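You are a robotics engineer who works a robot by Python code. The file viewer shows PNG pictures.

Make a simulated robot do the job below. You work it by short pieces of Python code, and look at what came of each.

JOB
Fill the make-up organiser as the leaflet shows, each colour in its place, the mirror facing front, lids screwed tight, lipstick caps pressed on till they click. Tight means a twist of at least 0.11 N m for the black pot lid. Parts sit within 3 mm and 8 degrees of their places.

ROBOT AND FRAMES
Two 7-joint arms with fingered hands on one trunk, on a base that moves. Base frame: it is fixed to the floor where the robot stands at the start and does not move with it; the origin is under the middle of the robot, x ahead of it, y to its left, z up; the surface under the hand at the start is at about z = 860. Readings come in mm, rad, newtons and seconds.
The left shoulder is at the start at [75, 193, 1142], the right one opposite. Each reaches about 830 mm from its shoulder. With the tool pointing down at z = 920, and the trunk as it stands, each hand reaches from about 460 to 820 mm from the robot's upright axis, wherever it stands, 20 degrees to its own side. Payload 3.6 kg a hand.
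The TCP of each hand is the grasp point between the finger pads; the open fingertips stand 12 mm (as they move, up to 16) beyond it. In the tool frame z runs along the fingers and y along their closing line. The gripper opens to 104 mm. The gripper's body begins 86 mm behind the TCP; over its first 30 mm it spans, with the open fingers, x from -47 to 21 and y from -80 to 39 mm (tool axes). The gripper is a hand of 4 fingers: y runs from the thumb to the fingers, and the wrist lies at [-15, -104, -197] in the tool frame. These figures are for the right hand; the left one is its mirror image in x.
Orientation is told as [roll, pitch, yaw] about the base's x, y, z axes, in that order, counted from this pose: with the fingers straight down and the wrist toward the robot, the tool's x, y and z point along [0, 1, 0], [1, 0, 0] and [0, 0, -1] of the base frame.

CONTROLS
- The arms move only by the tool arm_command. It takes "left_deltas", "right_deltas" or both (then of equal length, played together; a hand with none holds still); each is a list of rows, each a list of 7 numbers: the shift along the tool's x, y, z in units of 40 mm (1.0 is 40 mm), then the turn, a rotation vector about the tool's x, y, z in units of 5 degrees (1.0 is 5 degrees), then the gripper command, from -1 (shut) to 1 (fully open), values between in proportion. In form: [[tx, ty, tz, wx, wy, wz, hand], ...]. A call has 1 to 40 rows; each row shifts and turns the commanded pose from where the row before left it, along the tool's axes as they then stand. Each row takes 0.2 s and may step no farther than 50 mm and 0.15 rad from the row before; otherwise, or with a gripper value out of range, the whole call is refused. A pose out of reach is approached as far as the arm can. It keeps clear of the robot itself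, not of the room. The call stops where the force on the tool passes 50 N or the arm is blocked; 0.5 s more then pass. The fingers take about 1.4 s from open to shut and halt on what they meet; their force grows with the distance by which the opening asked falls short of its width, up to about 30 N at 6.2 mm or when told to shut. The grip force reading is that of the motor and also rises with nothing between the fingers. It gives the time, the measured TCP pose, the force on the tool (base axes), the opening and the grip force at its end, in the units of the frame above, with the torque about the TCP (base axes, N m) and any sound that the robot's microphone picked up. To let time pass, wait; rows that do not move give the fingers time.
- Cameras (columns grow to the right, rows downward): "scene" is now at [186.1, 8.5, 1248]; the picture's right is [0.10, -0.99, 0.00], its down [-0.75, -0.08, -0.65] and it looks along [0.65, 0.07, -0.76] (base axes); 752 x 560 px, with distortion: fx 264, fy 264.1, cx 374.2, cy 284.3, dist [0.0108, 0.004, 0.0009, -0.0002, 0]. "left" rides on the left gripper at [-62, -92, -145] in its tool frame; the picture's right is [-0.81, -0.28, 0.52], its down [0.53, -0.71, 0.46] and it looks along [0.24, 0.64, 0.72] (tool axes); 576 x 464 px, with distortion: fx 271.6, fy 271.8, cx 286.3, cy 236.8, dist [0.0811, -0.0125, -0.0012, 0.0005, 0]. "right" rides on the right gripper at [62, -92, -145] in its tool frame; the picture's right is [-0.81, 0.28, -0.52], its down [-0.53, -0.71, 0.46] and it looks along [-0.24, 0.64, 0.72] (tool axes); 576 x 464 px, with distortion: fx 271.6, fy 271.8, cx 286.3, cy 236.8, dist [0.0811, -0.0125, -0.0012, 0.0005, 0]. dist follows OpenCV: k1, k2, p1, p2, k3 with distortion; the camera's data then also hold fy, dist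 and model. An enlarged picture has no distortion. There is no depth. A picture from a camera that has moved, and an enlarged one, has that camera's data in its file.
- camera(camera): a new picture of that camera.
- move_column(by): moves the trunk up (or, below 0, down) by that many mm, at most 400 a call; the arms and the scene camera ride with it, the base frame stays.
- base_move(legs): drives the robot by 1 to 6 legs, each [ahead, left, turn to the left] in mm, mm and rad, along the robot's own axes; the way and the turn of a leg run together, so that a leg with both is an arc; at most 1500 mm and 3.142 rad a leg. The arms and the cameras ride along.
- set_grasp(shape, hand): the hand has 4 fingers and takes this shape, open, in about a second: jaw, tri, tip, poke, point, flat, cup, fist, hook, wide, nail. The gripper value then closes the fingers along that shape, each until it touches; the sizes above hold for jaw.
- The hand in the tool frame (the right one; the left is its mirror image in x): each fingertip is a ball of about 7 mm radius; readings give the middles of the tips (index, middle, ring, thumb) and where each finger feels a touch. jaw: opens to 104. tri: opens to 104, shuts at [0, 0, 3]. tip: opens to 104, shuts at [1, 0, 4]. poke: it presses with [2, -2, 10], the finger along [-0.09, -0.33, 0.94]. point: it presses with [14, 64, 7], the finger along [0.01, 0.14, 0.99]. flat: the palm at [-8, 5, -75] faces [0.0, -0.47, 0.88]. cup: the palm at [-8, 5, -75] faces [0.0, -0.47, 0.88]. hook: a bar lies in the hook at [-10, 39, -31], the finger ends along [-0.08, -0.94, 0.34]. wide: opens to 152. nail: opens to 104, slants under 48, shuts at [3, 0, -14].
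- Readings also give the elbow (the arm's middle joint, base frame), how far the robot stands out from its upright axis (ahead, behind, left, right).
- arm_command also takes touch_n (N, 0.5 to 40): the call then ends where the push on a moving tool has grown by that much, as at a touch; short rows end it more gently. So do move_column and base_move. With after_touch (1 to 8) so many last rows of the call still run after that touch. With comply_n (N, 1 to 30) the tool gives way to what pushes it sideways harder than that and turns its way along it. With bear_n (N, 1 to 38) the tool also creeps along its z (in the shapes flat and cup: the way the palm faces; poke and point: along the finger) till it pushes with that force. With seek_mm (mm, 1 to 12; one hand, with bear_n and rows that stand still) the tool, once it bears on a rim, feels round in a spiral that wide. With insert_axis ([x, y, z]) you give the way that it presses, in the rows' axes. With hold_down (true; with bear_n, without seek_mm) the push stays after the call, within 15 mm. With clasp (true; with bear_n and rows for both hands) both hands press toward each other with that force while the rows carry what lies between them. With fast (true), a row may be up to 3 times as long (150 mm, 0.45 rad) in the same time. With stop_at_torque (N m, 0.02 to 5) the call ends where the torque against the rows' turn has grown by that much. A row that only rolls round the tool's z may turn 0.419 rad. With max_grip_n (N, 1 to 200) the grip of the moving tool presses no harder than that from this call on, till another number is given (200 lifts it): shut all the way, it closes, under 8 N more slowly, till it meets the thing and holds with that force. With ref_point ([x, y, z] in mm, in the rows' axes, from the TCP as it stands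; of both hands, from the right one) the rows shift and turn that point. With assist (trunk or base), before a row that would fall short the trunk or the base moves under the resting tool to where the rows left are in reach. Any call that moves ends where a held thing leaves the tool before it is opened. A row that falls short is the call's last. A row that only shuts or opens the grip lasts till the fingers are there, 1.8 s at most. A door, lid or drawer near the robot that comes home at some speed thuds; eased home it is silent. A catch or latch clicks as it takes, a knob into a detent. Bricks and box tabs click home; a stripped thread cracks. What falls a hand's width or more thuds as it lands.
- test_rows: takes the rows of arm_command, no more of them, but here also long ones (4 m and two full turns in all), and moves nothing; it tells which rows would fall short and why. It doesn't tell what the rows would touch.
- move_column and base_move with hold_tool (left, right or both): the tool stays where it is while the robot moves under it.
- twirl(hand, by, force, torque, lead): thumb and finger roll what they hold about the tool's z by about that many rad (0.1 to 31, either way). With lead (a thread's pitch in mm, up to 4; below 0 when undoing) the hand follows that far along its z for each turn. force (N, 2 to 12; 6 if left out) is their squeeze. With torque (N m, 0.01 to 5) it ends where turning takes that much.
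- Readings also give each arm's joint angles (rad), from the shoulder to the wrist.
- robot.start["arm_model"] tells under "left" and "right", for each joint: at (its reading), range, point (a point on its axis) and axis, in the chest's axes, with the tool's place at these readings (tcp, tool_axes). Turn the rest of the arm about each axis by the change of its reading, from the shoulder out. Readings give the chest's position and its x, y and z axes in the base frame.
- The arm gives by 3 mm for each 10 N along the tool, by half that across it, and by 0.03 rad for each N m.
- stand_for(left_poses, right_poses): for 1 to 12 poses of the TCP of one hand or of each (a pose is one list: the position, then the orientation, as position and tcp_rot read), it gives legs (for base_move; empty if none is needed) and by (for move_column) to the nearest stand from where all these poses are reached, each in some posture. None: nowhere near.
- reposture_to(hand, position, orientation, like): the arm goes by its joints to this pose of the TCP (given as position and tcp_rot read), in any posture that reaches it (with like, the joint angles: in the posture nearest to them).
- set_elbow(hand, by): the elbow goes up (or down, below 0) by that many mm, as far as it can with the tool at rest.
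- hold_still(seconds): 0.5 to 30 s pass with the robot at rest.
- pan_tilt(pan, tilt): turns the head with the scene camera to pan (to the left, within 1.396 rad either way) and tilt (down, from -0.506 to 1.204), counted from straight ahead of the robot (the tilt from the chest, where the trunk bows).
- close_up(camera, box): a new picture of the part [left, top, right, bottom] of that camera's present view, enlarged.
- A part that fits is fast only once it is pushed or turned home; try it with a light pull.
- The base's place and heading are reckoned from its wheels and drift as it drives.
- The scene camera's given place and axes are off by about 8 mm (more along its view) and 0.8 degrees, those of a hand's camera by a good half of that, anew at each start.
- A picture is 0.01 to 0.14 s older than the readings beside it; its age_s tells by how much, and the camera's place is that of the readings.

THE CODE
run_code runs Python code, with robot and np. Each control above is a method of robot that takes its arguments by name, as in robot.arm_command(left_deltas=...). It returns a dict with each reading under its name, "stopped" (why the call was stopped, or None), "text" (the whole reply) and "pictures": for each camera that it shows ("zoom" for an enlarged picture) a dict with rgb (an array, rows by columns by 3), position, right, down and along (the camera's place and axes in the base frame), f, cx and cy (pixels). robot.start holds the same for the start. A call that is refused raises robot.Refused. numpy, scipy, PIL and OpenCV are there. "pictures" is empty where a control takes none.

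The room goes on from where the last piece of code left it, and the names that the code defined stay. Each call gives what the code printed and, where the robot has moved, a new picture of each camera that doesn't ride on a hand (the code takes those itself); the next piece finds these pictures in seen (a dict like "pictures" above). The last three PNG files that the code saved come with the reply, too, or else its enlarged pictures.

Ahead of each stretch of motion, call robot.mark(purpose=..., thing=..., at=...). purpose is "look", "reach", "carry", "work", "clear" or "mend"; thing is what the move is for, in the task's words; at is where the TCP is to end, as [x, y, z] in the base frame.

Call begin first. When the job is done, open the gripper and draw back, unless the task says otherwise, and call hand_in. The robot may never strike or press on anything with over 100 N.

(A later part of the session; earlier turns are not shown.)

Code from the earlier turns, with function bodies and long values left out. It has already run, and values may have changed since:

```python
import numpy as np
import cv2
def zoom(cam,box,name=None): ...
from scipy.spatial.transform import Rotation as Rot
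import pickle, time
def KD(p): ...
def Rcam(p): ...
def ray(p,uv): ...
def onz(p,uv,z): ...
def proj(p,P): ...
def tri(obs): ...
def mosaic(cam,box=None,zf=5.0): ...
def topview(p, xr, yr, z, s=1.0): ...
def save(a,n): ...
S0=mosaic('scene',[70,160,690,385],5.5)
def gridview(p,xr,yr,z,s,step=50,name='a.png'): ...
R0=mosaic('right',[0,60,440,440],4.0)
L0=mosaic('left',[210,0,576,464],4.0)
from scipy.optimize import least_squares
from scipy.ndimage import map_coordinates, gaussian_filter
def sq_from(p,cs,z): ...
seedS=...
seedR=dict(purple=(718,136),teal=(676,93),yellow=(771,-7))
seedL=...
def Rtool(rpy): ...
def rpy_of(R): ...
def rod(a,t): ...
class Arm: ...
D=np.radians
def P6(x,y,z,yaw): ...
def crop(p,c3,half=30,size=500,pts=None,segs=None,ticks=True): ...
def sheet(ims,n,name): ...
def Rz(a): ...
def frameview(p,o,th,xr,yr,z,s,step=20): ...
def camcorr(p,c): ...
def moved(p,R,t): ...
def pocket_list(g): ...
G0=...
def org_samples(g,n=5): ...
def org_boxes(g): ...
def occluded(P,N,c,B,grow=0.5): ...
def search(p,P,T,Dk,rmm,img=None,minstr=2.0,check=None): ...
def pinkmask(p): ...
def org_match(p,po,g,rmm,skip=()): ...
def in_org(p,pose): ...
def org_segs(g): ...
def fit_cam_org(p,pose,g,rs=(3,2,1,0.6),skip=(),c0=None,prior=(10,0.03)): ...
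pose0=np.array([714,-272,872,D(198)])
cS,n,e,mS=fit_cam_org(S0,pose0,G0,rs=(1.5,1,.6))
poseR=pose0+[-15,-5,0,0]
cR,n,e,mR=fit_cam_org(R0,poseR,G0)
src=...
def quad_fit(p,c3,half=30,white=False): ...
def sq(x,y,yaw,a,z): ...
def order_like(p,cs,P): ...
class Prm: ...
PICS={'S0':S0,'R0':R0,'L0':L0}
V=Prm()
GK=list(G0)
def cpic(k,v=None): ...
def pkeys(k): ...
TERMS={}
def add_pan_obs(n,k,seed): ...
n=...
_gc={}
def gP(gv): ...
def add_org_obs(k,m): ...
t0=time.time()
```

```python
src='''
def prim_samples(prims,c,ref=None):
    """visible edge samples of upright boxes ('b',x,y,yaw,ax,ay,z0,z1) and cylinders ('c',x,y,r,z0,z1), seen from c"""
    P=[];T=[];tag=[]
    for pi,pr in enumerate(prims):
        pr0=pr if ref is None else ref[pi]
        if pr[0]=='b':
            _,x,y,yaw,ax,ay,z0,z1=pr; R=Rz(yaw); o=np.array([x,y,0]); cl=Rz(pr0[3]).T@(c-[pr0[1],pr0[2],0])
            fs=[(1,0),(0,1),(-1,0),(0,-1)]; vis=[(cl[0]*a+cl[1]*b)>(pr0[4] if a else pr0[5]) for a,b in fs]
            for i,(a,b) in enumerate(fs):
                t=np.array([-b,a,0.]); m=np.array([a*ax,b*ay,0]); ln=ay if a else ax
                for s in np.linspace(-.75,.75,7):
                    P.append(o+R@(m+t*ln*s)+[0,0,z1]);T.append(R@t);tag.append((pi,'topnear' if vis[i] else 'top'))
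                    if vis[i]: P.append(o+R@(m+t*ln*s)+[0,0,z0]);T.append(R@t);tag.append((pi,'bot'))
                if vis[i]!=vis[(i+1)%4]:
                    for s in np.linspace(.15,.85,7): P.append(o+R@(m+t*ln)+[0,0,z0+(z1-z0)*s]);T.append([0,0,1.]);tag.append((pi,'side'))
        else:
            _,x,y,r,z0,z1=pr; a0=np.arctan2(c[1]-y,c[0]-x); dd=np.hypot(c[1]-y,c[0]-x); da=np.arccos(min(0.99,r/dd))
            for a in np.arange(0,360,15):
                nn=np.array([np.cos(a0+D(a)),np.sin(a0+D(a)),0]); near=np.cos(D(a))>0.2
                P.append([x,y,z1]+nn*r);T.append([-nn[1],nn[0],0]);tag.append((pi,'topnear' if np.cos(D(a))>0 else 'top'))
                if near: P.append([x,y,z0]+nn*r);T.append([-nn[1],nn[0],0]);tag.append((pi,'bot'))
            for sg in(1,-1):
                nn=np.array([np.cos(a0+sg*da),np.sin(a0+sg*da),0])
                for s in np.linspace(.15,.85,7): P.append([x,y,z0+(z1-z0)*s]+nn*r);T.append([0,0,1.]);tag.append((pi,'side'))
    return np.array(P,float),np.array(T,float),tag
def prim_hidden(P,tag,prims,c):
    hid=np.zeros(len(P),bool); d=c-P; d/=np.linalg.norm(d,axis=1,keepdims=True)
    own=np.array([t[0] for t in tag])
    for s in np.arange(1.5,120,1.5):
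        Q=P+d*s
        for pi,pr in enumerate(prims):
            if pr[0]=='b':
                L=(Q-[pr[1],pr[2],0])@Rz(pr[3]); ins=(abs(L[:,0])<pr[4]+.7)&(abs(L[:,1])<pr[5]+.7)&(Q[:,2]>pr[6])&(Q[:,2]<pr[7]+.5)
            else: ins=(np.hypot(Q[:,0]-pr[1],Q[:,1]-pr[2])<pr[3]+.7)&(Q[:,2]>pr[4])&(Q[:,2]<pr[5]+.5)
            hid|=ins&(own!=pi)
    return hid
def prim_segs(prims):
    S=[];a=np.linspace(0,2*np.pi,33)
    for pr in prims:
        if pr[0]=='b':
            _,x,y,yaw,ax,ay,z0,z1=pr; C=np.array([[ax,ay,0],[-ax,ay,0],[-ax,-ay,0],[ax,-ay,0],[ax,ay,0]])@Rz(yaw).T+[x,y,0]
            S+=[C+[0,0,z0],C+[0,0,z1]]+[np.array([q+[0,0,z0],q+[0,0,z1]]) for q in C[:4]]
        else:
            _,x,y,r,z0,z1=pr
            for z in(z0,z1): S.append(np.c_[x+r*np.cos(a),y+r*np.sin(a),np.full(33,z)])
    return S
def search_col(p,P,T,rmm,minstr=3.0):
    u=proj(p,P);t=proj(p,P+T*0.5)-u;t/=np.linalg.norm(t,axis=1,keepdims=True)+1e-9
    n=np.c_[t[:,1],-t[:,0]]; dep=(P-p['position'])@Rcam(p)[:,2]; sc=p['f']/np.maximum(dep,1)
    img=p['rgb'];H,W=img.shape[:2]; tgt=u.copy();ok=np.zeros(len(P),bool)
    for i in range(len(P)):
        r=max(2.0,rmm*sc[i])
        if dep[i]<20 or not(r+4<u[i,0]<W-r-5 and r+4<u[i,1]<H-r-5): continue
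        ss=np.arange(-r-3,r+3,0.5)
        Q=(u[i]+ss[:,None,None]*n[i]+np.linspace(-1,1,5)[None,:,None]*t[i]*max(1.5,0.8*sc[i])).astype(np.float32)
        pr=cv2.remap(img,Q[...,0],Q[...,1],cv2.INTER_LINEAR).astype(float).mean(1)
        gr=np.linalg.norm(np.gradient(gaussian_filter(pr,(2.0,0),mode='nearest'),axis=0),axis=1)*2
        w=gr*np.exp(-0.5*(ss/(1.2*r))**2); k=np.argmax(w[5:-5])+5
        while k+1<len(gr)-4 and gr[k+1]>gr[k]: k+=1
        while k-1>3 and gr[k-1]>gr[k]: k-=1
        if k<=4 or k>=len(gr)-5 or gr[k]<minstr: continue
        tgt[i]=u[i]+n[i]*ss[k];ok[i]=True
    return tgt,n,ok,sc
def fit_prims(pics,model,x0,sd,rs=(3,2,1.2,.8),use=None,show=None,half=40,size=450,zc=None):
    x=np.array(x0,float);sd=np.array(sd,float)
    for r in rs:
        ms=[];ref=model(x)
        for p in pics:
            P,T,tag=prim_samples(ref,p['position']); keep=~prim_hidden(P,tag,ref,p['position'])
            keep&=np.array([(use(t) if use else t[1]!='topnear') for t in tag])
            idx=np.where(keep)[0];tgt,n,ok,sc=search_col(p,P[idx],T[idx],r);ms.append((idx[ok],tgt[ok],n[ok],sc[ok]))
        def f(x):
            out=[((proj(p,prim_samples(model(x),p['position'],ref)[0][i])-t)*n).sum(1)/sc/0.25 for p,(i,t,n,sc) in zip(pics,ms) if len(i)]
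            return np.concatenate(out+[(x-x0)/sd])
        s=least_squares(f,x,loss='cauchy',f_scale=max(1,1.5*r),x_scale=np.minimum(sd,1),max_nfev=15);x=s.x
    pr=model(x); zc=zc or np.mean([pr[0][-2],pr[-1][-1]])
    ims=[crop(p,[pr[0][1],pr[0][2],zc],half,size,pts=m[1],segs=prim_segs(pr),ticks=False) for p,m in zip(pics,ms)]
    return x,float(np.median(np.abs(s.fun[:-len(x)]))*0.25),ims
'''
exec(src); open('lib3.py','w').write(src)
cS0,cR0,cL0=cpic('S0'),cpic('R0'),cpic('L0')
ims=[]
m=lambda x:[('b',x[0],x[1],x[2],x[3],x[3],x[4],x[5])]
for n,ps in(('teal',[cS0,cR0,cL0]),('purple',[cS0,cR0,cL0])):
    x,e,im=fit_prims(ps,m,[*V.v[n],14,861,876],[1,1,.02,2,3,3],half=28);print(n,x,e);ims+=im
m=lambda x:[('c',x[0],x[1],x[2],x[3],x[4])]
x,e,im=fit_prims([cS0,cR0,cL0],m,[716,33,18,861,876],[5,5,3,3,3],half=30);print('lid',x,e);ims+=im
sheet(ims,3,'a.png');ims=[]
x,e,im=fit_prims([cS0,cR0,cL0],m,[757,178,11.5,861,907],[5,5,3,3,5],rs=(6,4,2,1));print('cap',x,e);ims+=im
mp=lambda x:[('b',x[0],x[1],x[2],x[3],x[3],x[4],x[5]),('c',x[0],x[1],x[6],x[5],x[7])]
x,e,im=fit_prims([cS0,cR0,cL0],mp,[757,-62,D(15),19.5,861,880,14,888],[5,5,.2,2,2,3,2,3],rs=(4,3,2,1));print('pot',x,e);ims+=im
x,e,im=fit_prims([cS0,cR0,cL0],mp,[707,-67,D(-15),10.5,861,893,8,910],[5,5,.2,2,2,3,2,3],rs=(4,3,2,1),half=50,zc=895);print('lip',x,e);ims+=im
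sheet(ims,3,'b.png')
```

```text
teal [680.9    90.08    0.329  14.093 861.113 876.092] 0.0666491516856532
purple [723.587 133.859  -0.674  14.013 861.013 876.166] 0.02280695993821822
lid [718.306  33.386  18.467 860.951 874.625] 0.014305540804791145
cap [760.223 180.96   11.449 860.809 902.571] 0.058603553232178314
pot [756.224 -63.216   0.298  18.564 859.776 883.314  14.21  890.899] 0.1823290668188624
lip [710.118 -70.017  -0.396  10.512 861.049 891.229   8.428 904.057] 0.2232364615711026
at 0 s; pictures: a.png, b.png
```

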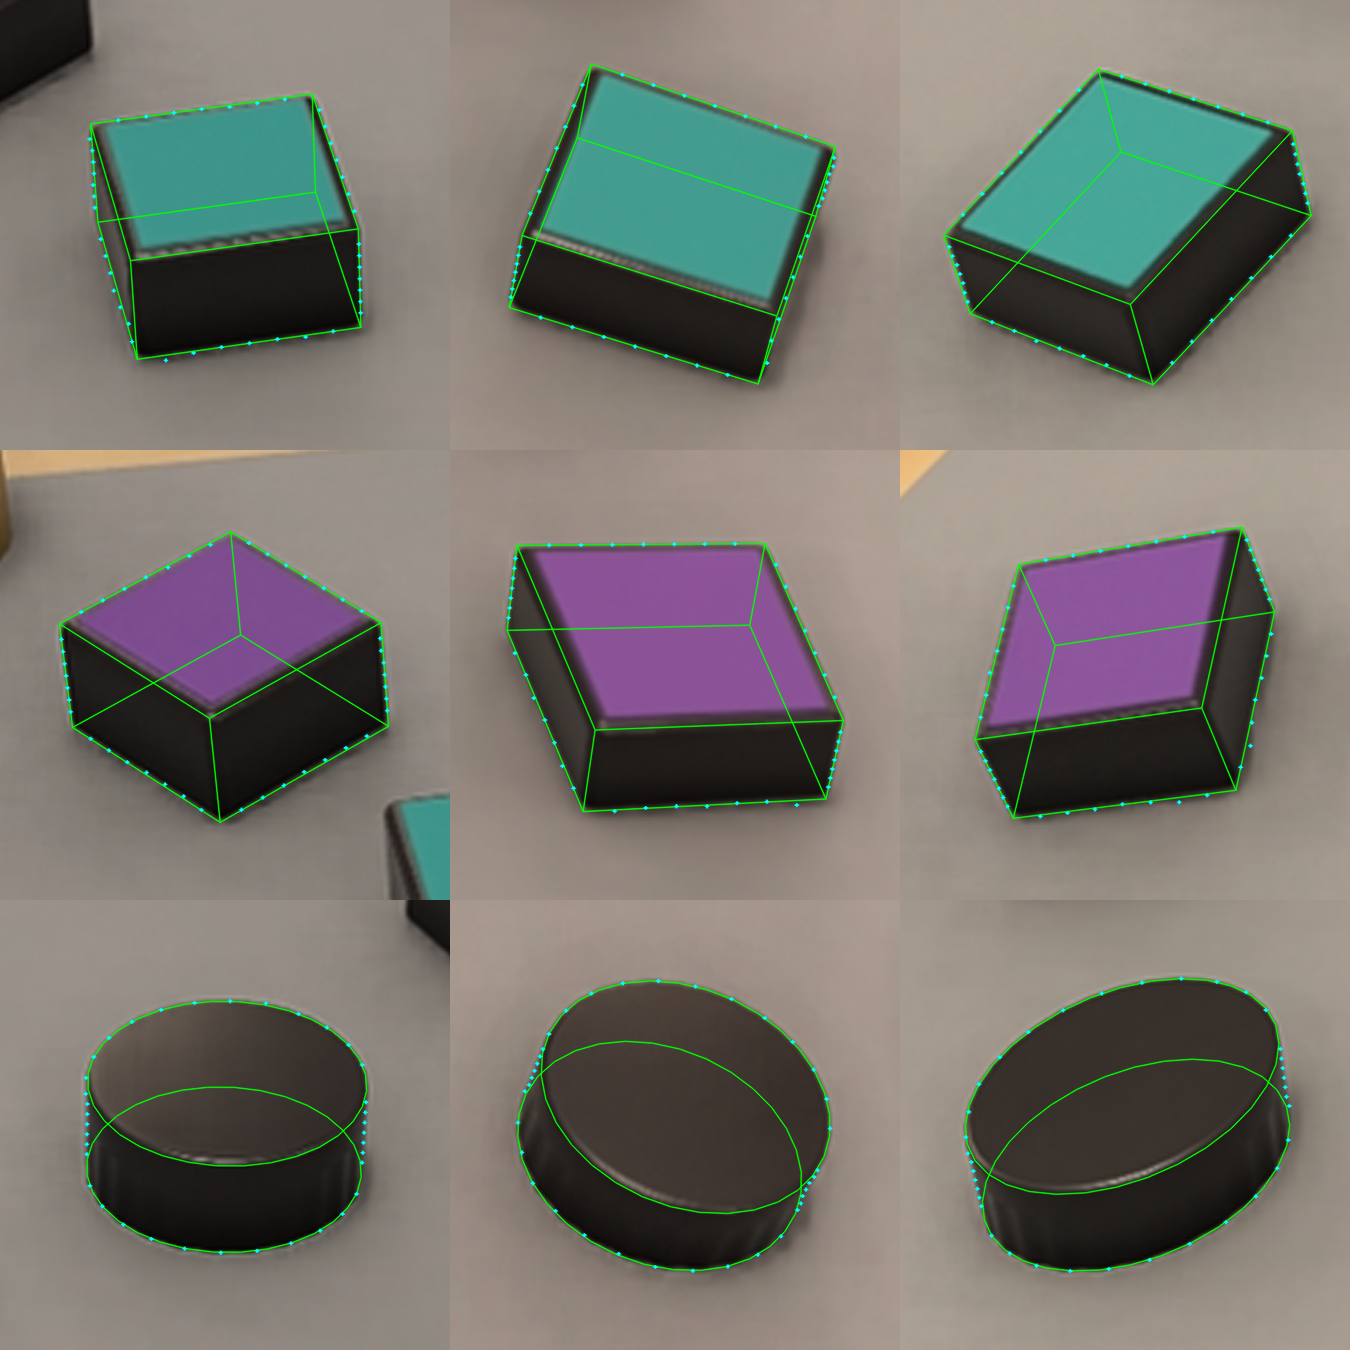

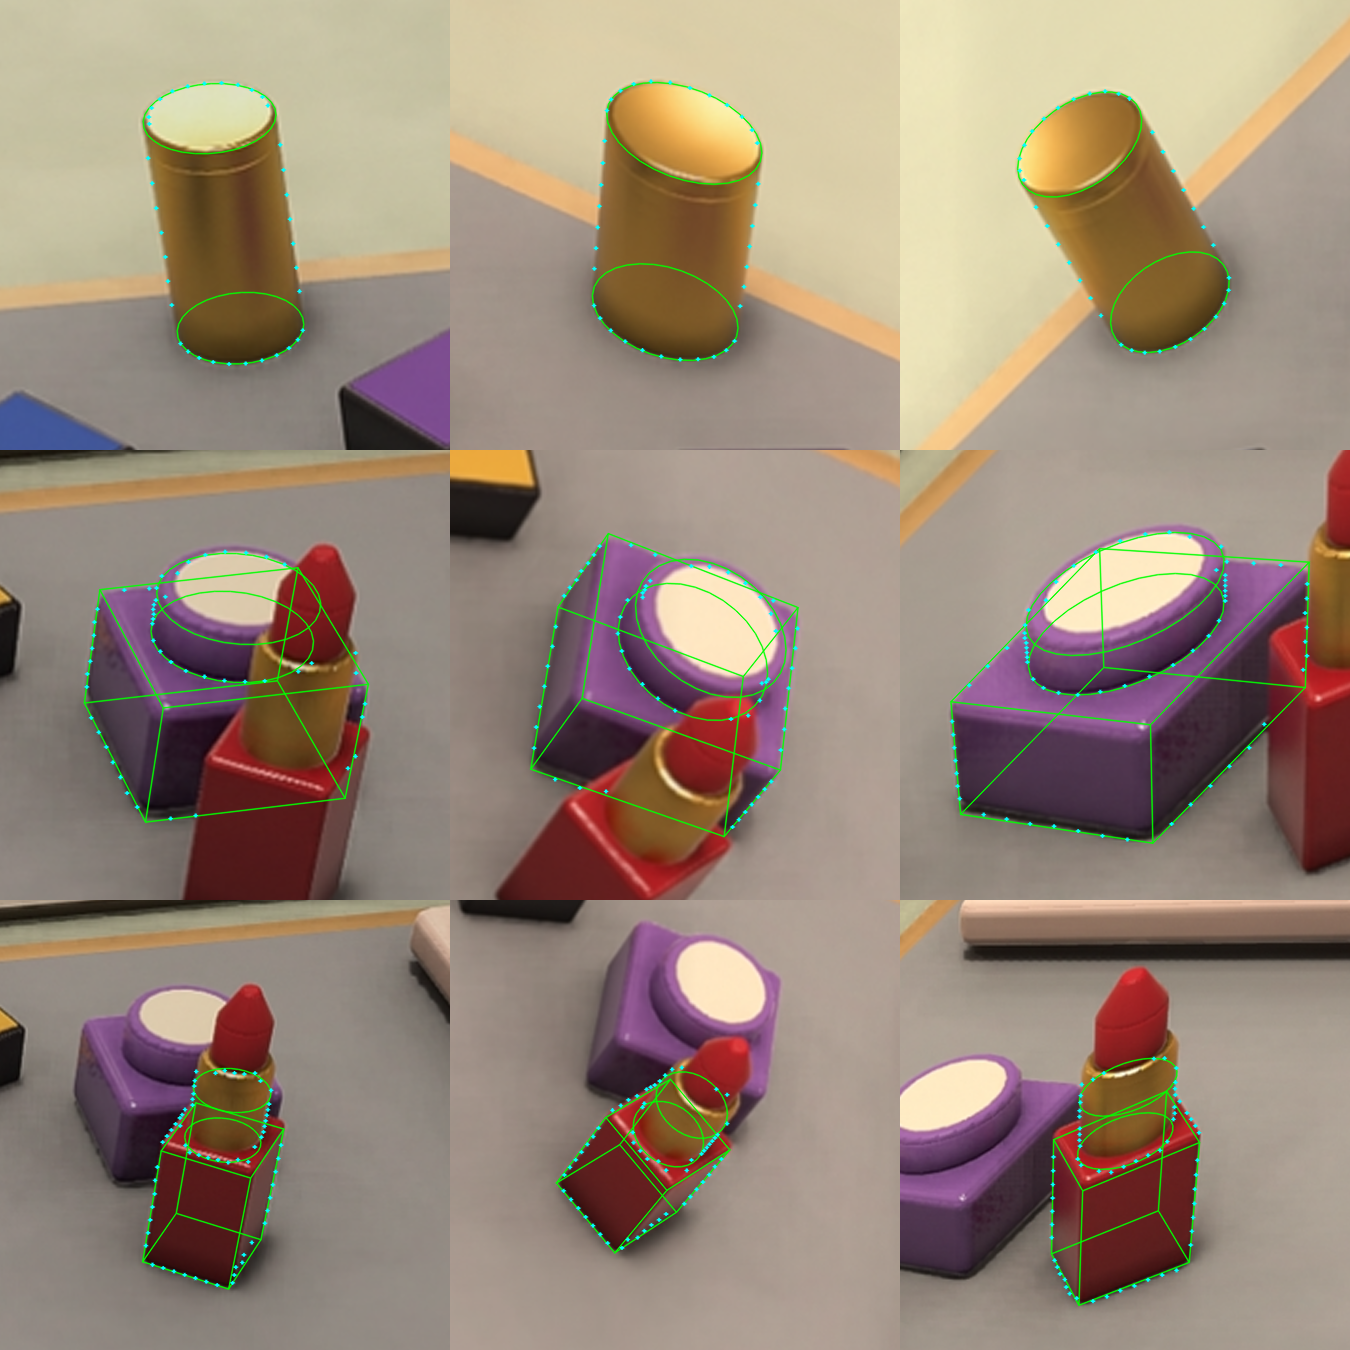

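```python
ZT=860.6
OBJ={}
OBJ['lidA']=[718.3,33.4];OBJ['capA']=[760.2,181.0];OBJ['potP']=[756.2,-63.2,0.298];OBJ['lipR']=[710.1,-70.0,-0.396]
ims=[]
m_lid=lambda x,z=ZT:[('c',x[0],x[1],18.5,z+.3,z+14)]
m_cap=lambda x,z=ZT:[('c',x[0],x[1],11.5,z+.3,z+42)]
m_pot=lambda x,z=ZT:[('b',x[0],x[1],x[2],18.6,18.6,z,z+22.8),('c',x[0],x[1],14.3,z+22.8,z+31)]
m_lip=lambda x,z=ZT:[('b',x[0],x[1],x[2],10.5,10.5,z+.3,z+30.6),('c',x[0],x[1],8.5,z+30.6,z+48),('c',x[0],x[1],6.3,z+48,z+60)]
nolt=lambda t:t[1]!='topnear' and not(t[0]>=1 and t[1]=='top')
for n,m,x0,ps in(('lidB',m_lid,[705,280],[cS0,cL0]),('capB',m_cap,[617,215],[cS0,cL0]),('capC',m_cap,[533,388],[cS0]),('potO',m_pot,[424,353,D(-25)],[cS0]),('lipP',m_lip,[386,213,D(3)],[cS0,cL0]),('lipB',m_lip,[350,393,D(-30)],[cS0])):
    x,e,im=fit_prims(ps,m,x0,[8,8,.3][:len(x0)],rs=(6,4,2,1),half=45,use=nolt if 'lip' in n else None);print(n,x,e);ims+=im;OBJ[n]=list(x)
sheet(ims,3,'a.png')
sheet([crop(cS0,[620,350,910],110,900),crop(cL0,[620,330,910],110,900)],2,'b.png')
```

```text
lidB [705.146 279.303] 0.07658422718139407
capB [618.051 215.477] 0.039917613775378
capC [533.695 390.751] 0.06972928891056217
potO [422.169 351.693  -0.332] 0.2623776320075917
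lipP [384.303 212.752   0.229] 0.2907000384738101
lipB [348.66  389.866  -0.795] 0.30402776574167123
at 0 s; pictures: a.png, b.png
```

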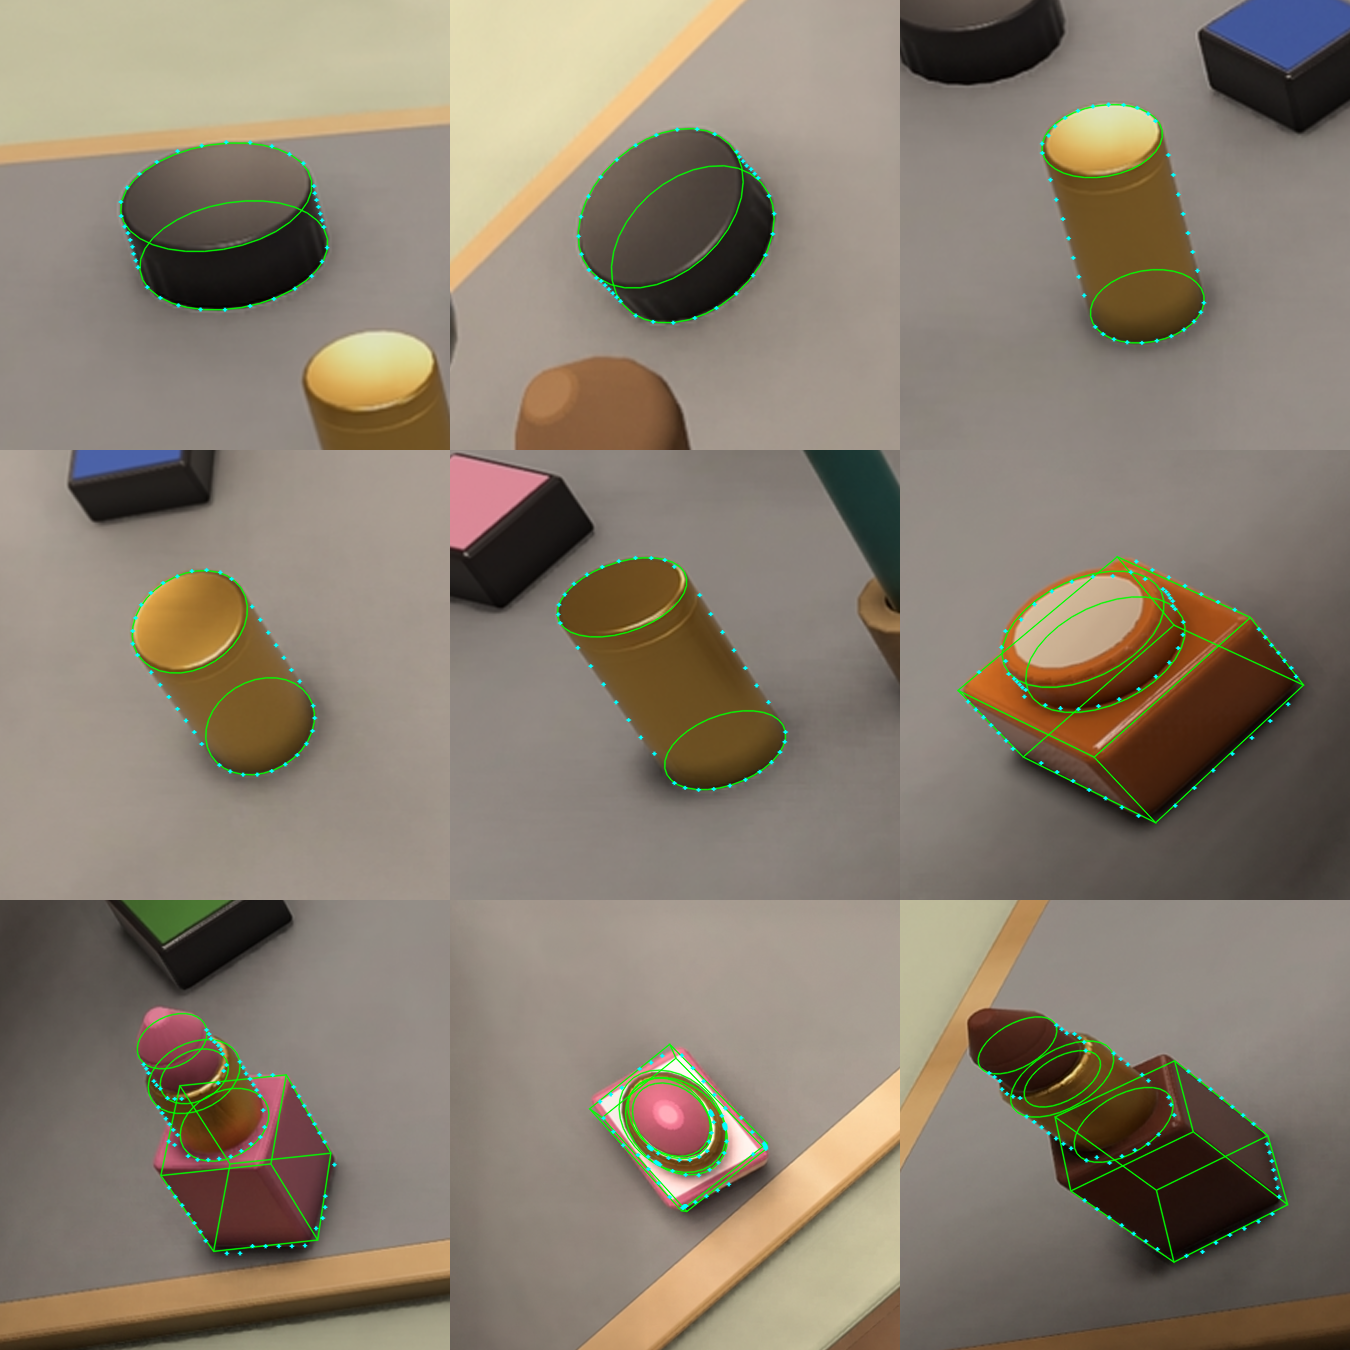

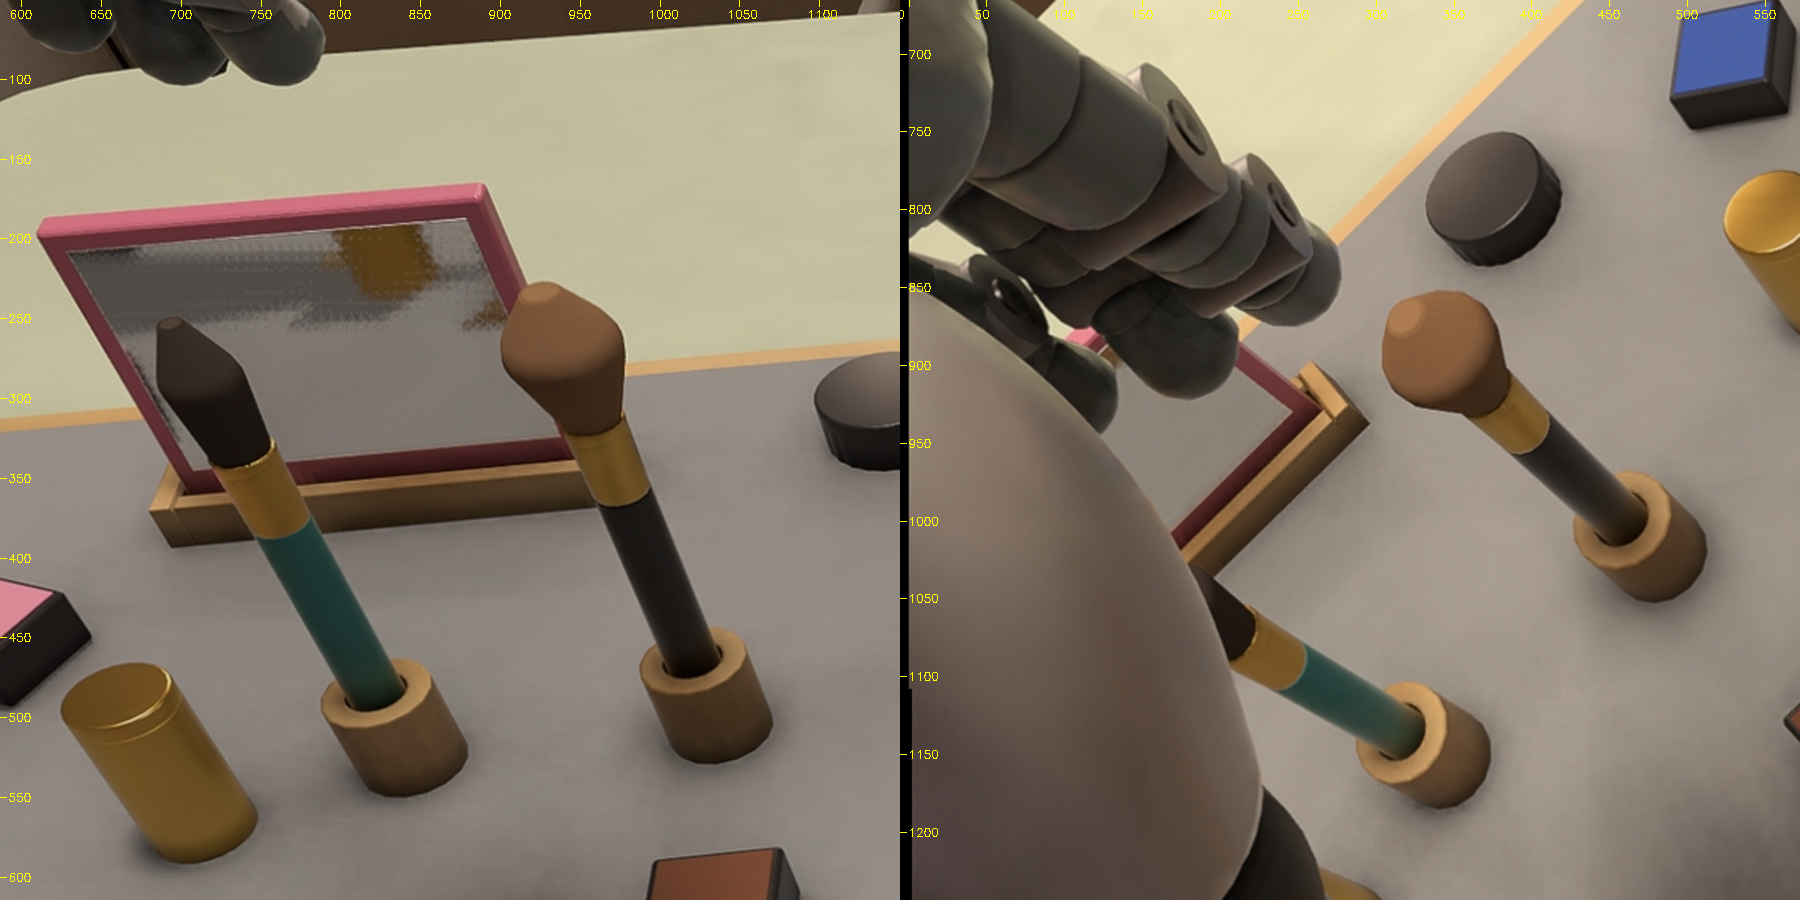

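```python
def multi(ps,m,x0,yaws,**kw):
    best=None
    for yw in yaws:
        x,e,im=fit_prims(ps,m,[x0[0],x0[1],D(yw)],[4,4,.15],**kw)
        if best is None or e<best[1]: best=(x,e,im)
    return best
ims=[]
for n,ps,yaws in(('lipP',[cS0,cL0],(-8,0,6)),('lipB',[cS0],(-38,-30,-22)),('lipR',[cS0,cR0,cL0],(-28,-20,-12))):
    x,e,im=multi(ps,m_lip,OBJ[n],yaws,rs=(2,1.5,1,.7),half=45,use=nolt);print(n,x,np.degrees(x[2]),e);ims+=im;OBJ[n]=list(x)
print('black tip',tri([(cS0,(926,234)),(cL0,(319,869))]))
print('black holder top',tri([(cS0,(1021,464)),(cL0,(459,1002))]))
print('teal holder top',tri([(cS0,(823,484)),(cL0,(319,1136))]))
print('black ferrule low',tri([(cS0,(974,357)),(cL0,(395,939))]),'top',tri([(cS0,(959,311)),(cL0,(371,919))]))
print('teal ferrule low',tri([(cS0,(764,378)),(cL0,(238,1092))]),'top',tri([(cS0,(739,332)),(cL0,(205,1070))]))
print('mirror stand',onz(cS0,[(694,393)],ZT),onz(cL0,[(296,937)],ZT),onz(cS0,[(960,368)],ZT))
for z in(925,930,935,940): print(z,onz(cS0,[(611,198),(890,176),(613,188),(889,166)],z)[:,:2].ravel())
for z in(965,970,975): print(z,onz(cS0,[(693,253)],z))
m_mir=lambda x,z=ZT:[('b',x[0],x[1],x[2],x[3],x[4],z+14,z+x[5])]
sheet(ims,3,'a.png')
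```

```text
lipP [384.316 212.732   0.236] 13.511407232895158 0.2783122649490682
lipB [348.599 389.646  -0.787] -45.09235920440312 0.2359486163464964
lipR [710.287 -70.107  -0.396] -22.665676042427886 0.20434629942084828
black tip (array([580.879, 282.069, 981.989]), [0.16, 0.16])
black holder top (array([578.654, 281.397, 883.983]), [0.64, 0.64])
teal holder top (array([558.876, 349.665, 885.422]), [0.14, 0.14])
black ferrule low (array([579.432, 281.711, 933.952]), [0.39, 0.39]) top (array([578.138, 280.753, 953.07 ]), [1.02, 1.02])
teal ferrule low (array([562.895, 353.524, 930.922]), [0.37, 0.37]) top (array([563.473, 353.364, 950.204]), [0.06, 0.06])
mirror stand [[634.612 454.811 860.6  ]] [[665.312 340.795 860.6  ]] [[663.22  349.111 860.6  ]]
925 [678.187 481.699 706.925 374.629 685.591 485.198 714.585 378.55 ]
930 [670.536 474.361 698.833 368.936 677.825 477.807 706.374 372.796]
935 [662.884 467.024 690.74  363.242 670.06  470.416 698.164 367.043]
940 [655.233 459.687 682.647 357.549 662.295 463.025 689.954 361.289]
965 [[586.51  374.972 965.   ]]
970 [[579.392 368.476 970.   ]]
975 [[572.274 361.979 975.   ]]
at 0 s; pictures: a.png
```

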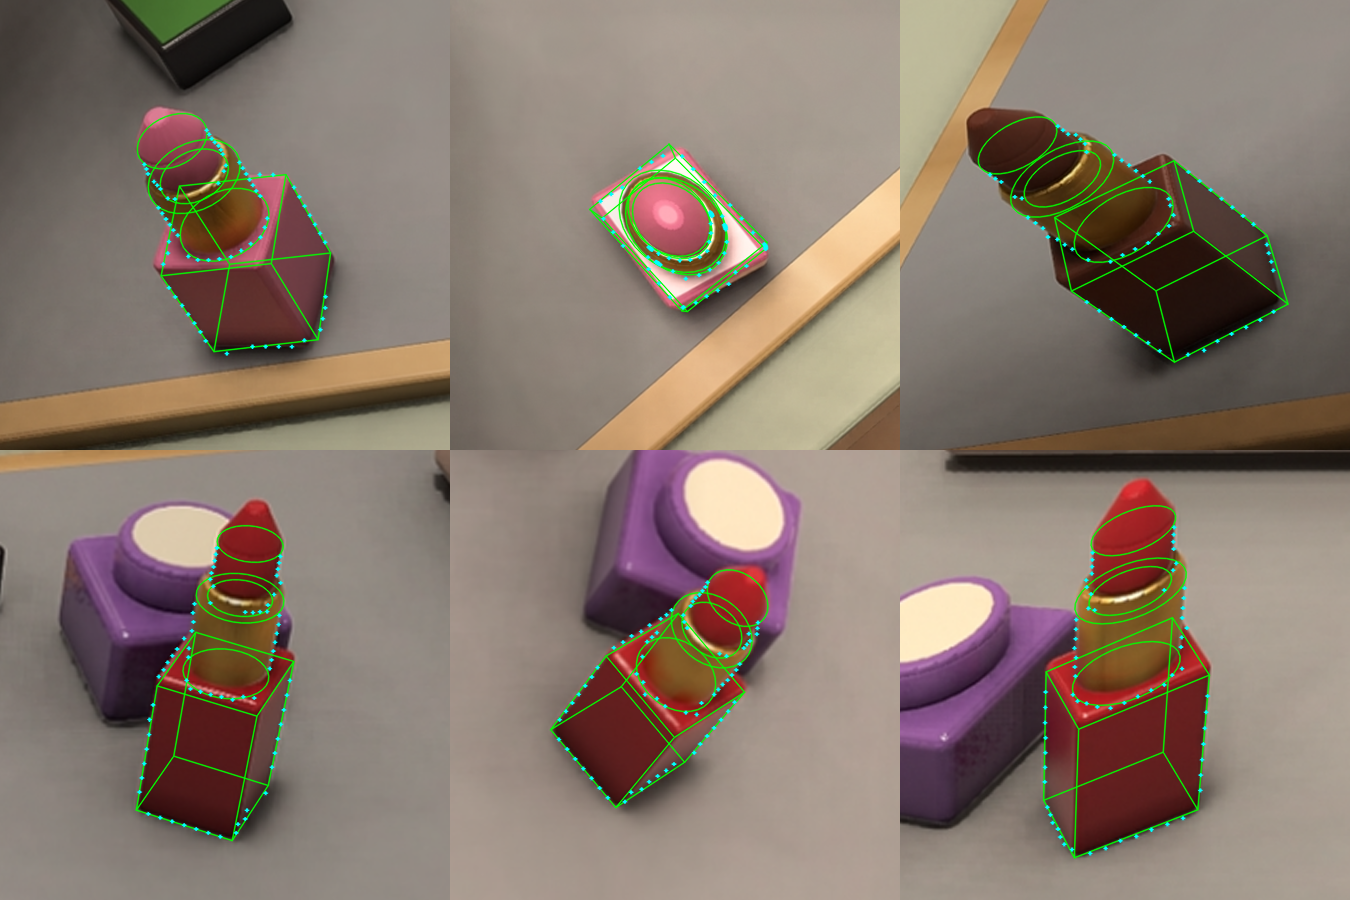

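```python
ims=[]
ml=lambda x,z=ZT:[('b',x[0],x[1],x[2],x[3],x[3],z+.3,z+x[4]),('c',x[0],x[1],x[5],z+x[4],z+x[6]),('c',x[0],x[1],6.3,z+x[6],z+60)]
for n,ps,yw in(('lipP',[cS0,cL0],5),('lipB',[cS0],-42),('lipR',[cS0,cR0,cL0],-20)):
    x,e,im=fit_prims(ps,ml,[*OBJ[n][:2],D(yw),10.5,33.5,8.3,50],[2,2,.1,.5,1,.5,1],rs=(1.2,1,.7,.5),half=45,use=nolt);print(n,x,np.degrees(x[2]),e);ims+=im;OBJ[n]=list(x[:3])
m_mir=lambda x,z=ZT:[('b',x[0],x[1],x[2],x[3],x[4],z+14,z+x[5])]
x,e,im=fit_prims([cS0,cL0],m_mir,[660,403,D(15),3.5,51,78],[3,3,.05,1,2,3],rs=(3,2,1),half=80,use=lambda t:t[1]!='bot');print('mirror',x,e);ims+=im;OBJ['mirror']=list(x[:3])
print('lip tip',tri([(cS0,proj(cS0,[*OBJ['lipR'][:2],ZT+68])[0])]*1+[(cR0,proj(cR0,[*OBJ['lipR'][:2],ZT+68])[0])]))
sheet(ims,3,'a.png')
```

```text
lipP [383.947 212.523   0.035  10.25   33.442   8.136  51.957] 2.012935028105389 0.12420603978050315
lipB [348.494 389.536  -0.895  10.083  34.913   8.183  53.017] -51.27772040463 0.12800977862840057
lipR [710.21  -70.116  -0.395  10.462  33.078   8.24   51.59 ] -22.6508274603264 0.16630638448839238
mirror [663.968 403.705   0.223   3.725  52.713  76.216] 0.12522873866006817
lip tip (array([710.21 , -70.116, 928.6  ]), [0.0, 0.0])
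at 0 s; pictures: a.png
```

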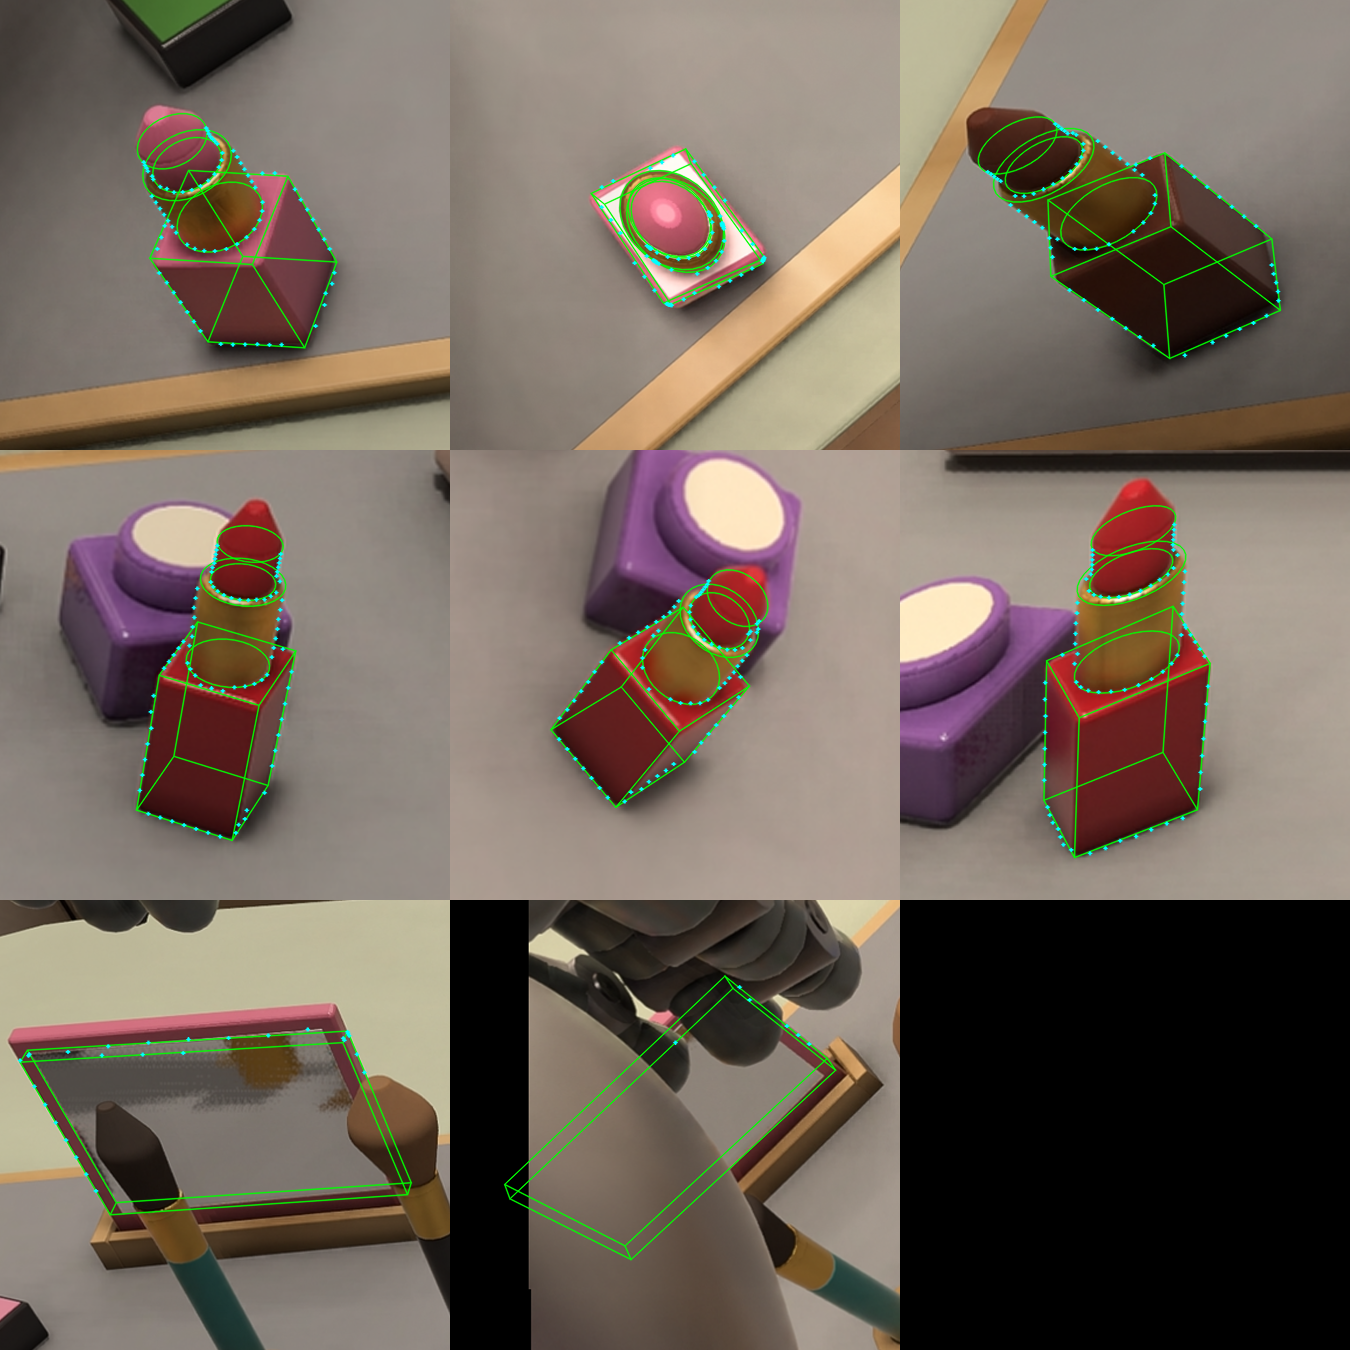

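```python
m_lip=lambda x,z=ZT:[('b',x[0],x[1],x[2],10.4,10.4,z+.3,z+33.2),('c',x[0],x[1],8.25,z+33.2,z+51.8),('c',x[0],x[1],6.3,z+51.8,z+60)]
z=zoom('scene',[230,380,540,560],'a.png')
ps=camcorr(robot.start['pictures']['scene'],V.v['scene']); pr=camcorr(robot.camera(camera='right')['pictures']['right'],V.v['right'])
print('leaflet top left',tri([(ps,(370.5,56.5)),(pr,(281,-30))]))
print('leaflet panel1 tl',tri([(ps,(375.5,73)),(pr,(272,6))]))
print('leaflet bottom left',tri([(ps,(379.5,196)),(pr,(207,156))]))
print('leaflet top right',onz(pr,[(448,112)],1120),onz(pr,[(448,112)],1150))
print('table edge',onz(ps,[(120,381),(380,341),(670,301)],858))
print('cabinet floor',onz(ps,[(258,461),(511,413)],0))
for zz in(0,100,200,400): print(zz,onz(ps,[(303,540),(345,538),(405,548),(443,556)],zz)[:,:2].ravel())
zz=zoom('right',[230,0,330,80],'b.png');zz=zoom('scene',[365,50,445,110],'c.png')
```

```text
leaflet top left (array([1040.11 ,   99.26 , 1116.414]), [2.15, 2.15])
leaflet panel1 tl (array([ 938.206,   73.773, 1102.199]), [5.36, 5.36])
leaflet bottom left (array([846.323,  54.161, 851.769]), [1.99, 1.99])
leaflet top right [[1128.778 -333.584 1120.   ]] [[ 975.301 -269.015 1150.   ]]
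table edge [[ 291.231  390.021  858.   ]
 [ 394.176   15.045  858.   ]
 [ 533.3   -507.55   858.   ]]
cabinet floor [[ 291.224  471.91     0.   ]
 [ 573.448 -562.912    0.   ]]
0 [  93.684  233.358  112.073   93.036  109.266 -110.146  104.398 -234.703]
100 [ 100.574  215.006  117.492   85.904  114.91  -101.032  110.431 -215.63 ]
200 [ 107.464  196.654  122.912   78.772  120.554  -91.918  116.464 -196.557]
400 [ 121.243  159.951  133.75    64.508  131.841  -73.69   128.53  -158.41 ]
at 0 s; pictures: a.png, b.png, c.png
```

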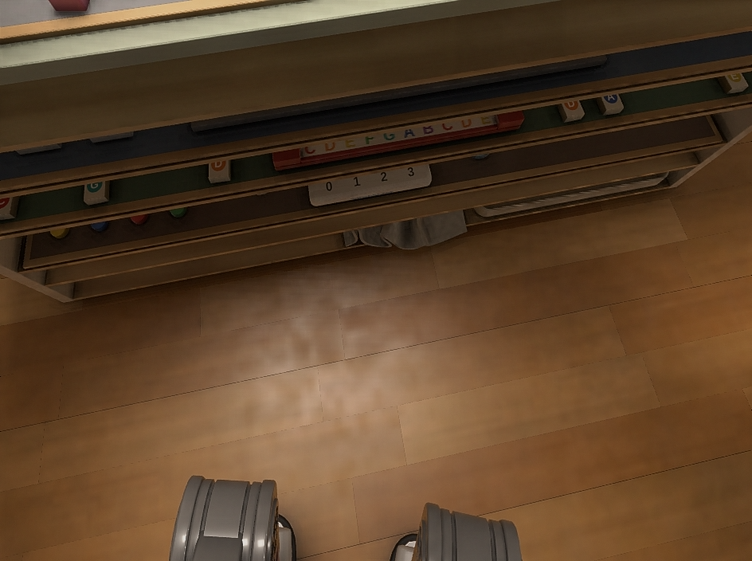

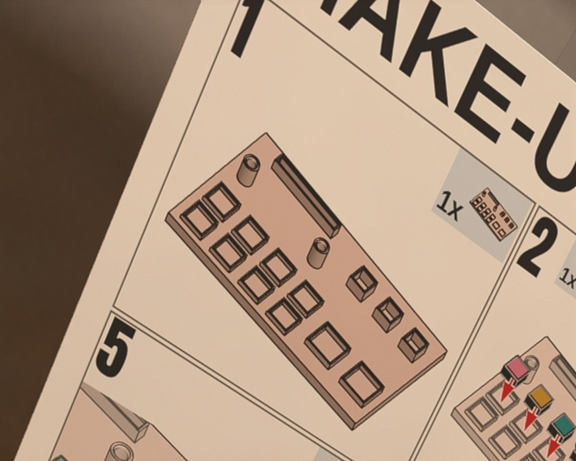

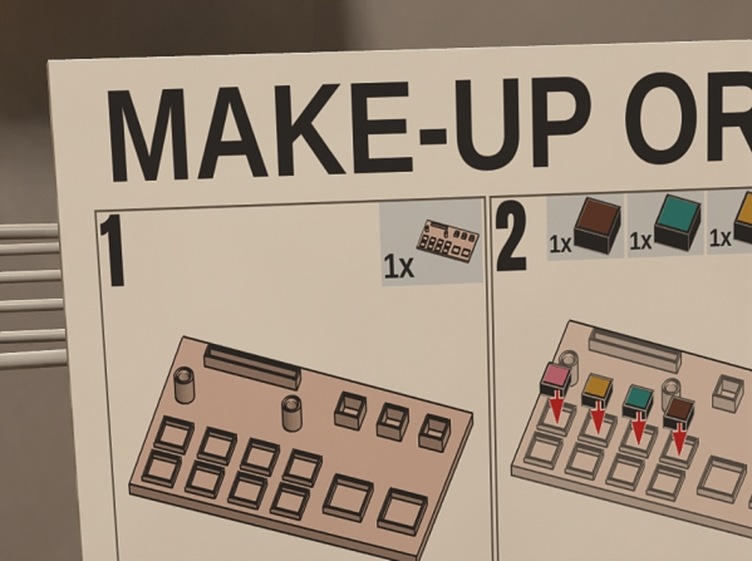

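```python
za=camcorr(zoom('right',[230,0,330,80]),V.v['right']);zb=camcorr(zoom('scene',[365,50,445,110]),V.v['scene'])
U=np.array([np.cos(D(15)),np.sin(D(15)),0]);VV=np.array([-U[1],U[0],0])
for a,b in(((267,133),(183,336)),((446,351),(473,411)),((166,214),(129,485)),((538,206),(490,197))):
    X,e=tri([(za,a),(zb,b)]);print(X,e,'u',X@U,'v',X@VV)
print(onz(cS0,[proj(S0,[816,57,872])[0],proj(S0,[925,-340,872])[0]],860)@np.c_[U,VV])
def O2B(X,Y,Z=0):
    o=V.v['org']; return Rz(o[3])@[X,Y,Z]+o[:3]
G=dict(zip(GK,V.v['g']))
PK={p[0]:O2B(p[1],p[2]) for p in pocket_list(G)};PK['b0']=O2B(G['b0x'],G['by']);PK['b1']=O2B(G['b1x'],G['by'])
for k,v in PK.items(): print(k,v,'u %.0f v %.0f'%(v@U,v@VV))
```

```text
[ 970.218   58.736 1074.428] [0.22, 0.22] u 952.3605154627373 v -194.3764860585905
[ 973.09   -18.261 1059.569] [0.12, 0.12] u 935.2063859320972 v -269.4933136283079
[ 945.108   70.241 1047.612] [0.13, 0.13] u 931.083581494566 v -176.7645780202603
[1001.438  -17.811 1099.201] [0.04, 0.04] u 962.7054686616893 v -276.39525072420736
[[ 815.435 -163.077]
 [ 820.047 -589.94 ]]
pan00 [ 834.284 -205.272  877.316] u 753 v -414
pan01 [ 785.189 -221.765  877.316] u 701 v -417
pan02 [ 736.094 -238.257  877.316] u 649 v -421
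pan03 [ 686.999 -254.75   877.316] u 598 v -424
pan10 [ 819.11  -160.104  877.316] u 750 v -367
pan11 [ 770.015 -176.596  877.316] u 698 v -370
pan12 [ 720.92  -193.089  877.316] u 646 v -373
pan13 [ 671.825 -209.581  877.316] u 595 v -376
pot0 [ 617.39  -251.243  877.316] u 531 v -402
pot1 [ 553.572 -272.682  877.316] u 464 v -407
lip0 [ 684.476 -345.882  877.316] u 572 v -511
lip1 [ 635.379 -362.376  877.316] u 520 v -514
lip2 [ 586.281 -378.869  877.316] u 468 v -518
mir [ 812.014 -328.338  877.316] u 699 v -527
b0 [ 856.983 -258.244  877.316] u 761 v -471
b1 [ 734.343 -299.443  877.316] u 632 v -479
at 0 s; pictures: 078_zoom.png, 079_zoom.png
```

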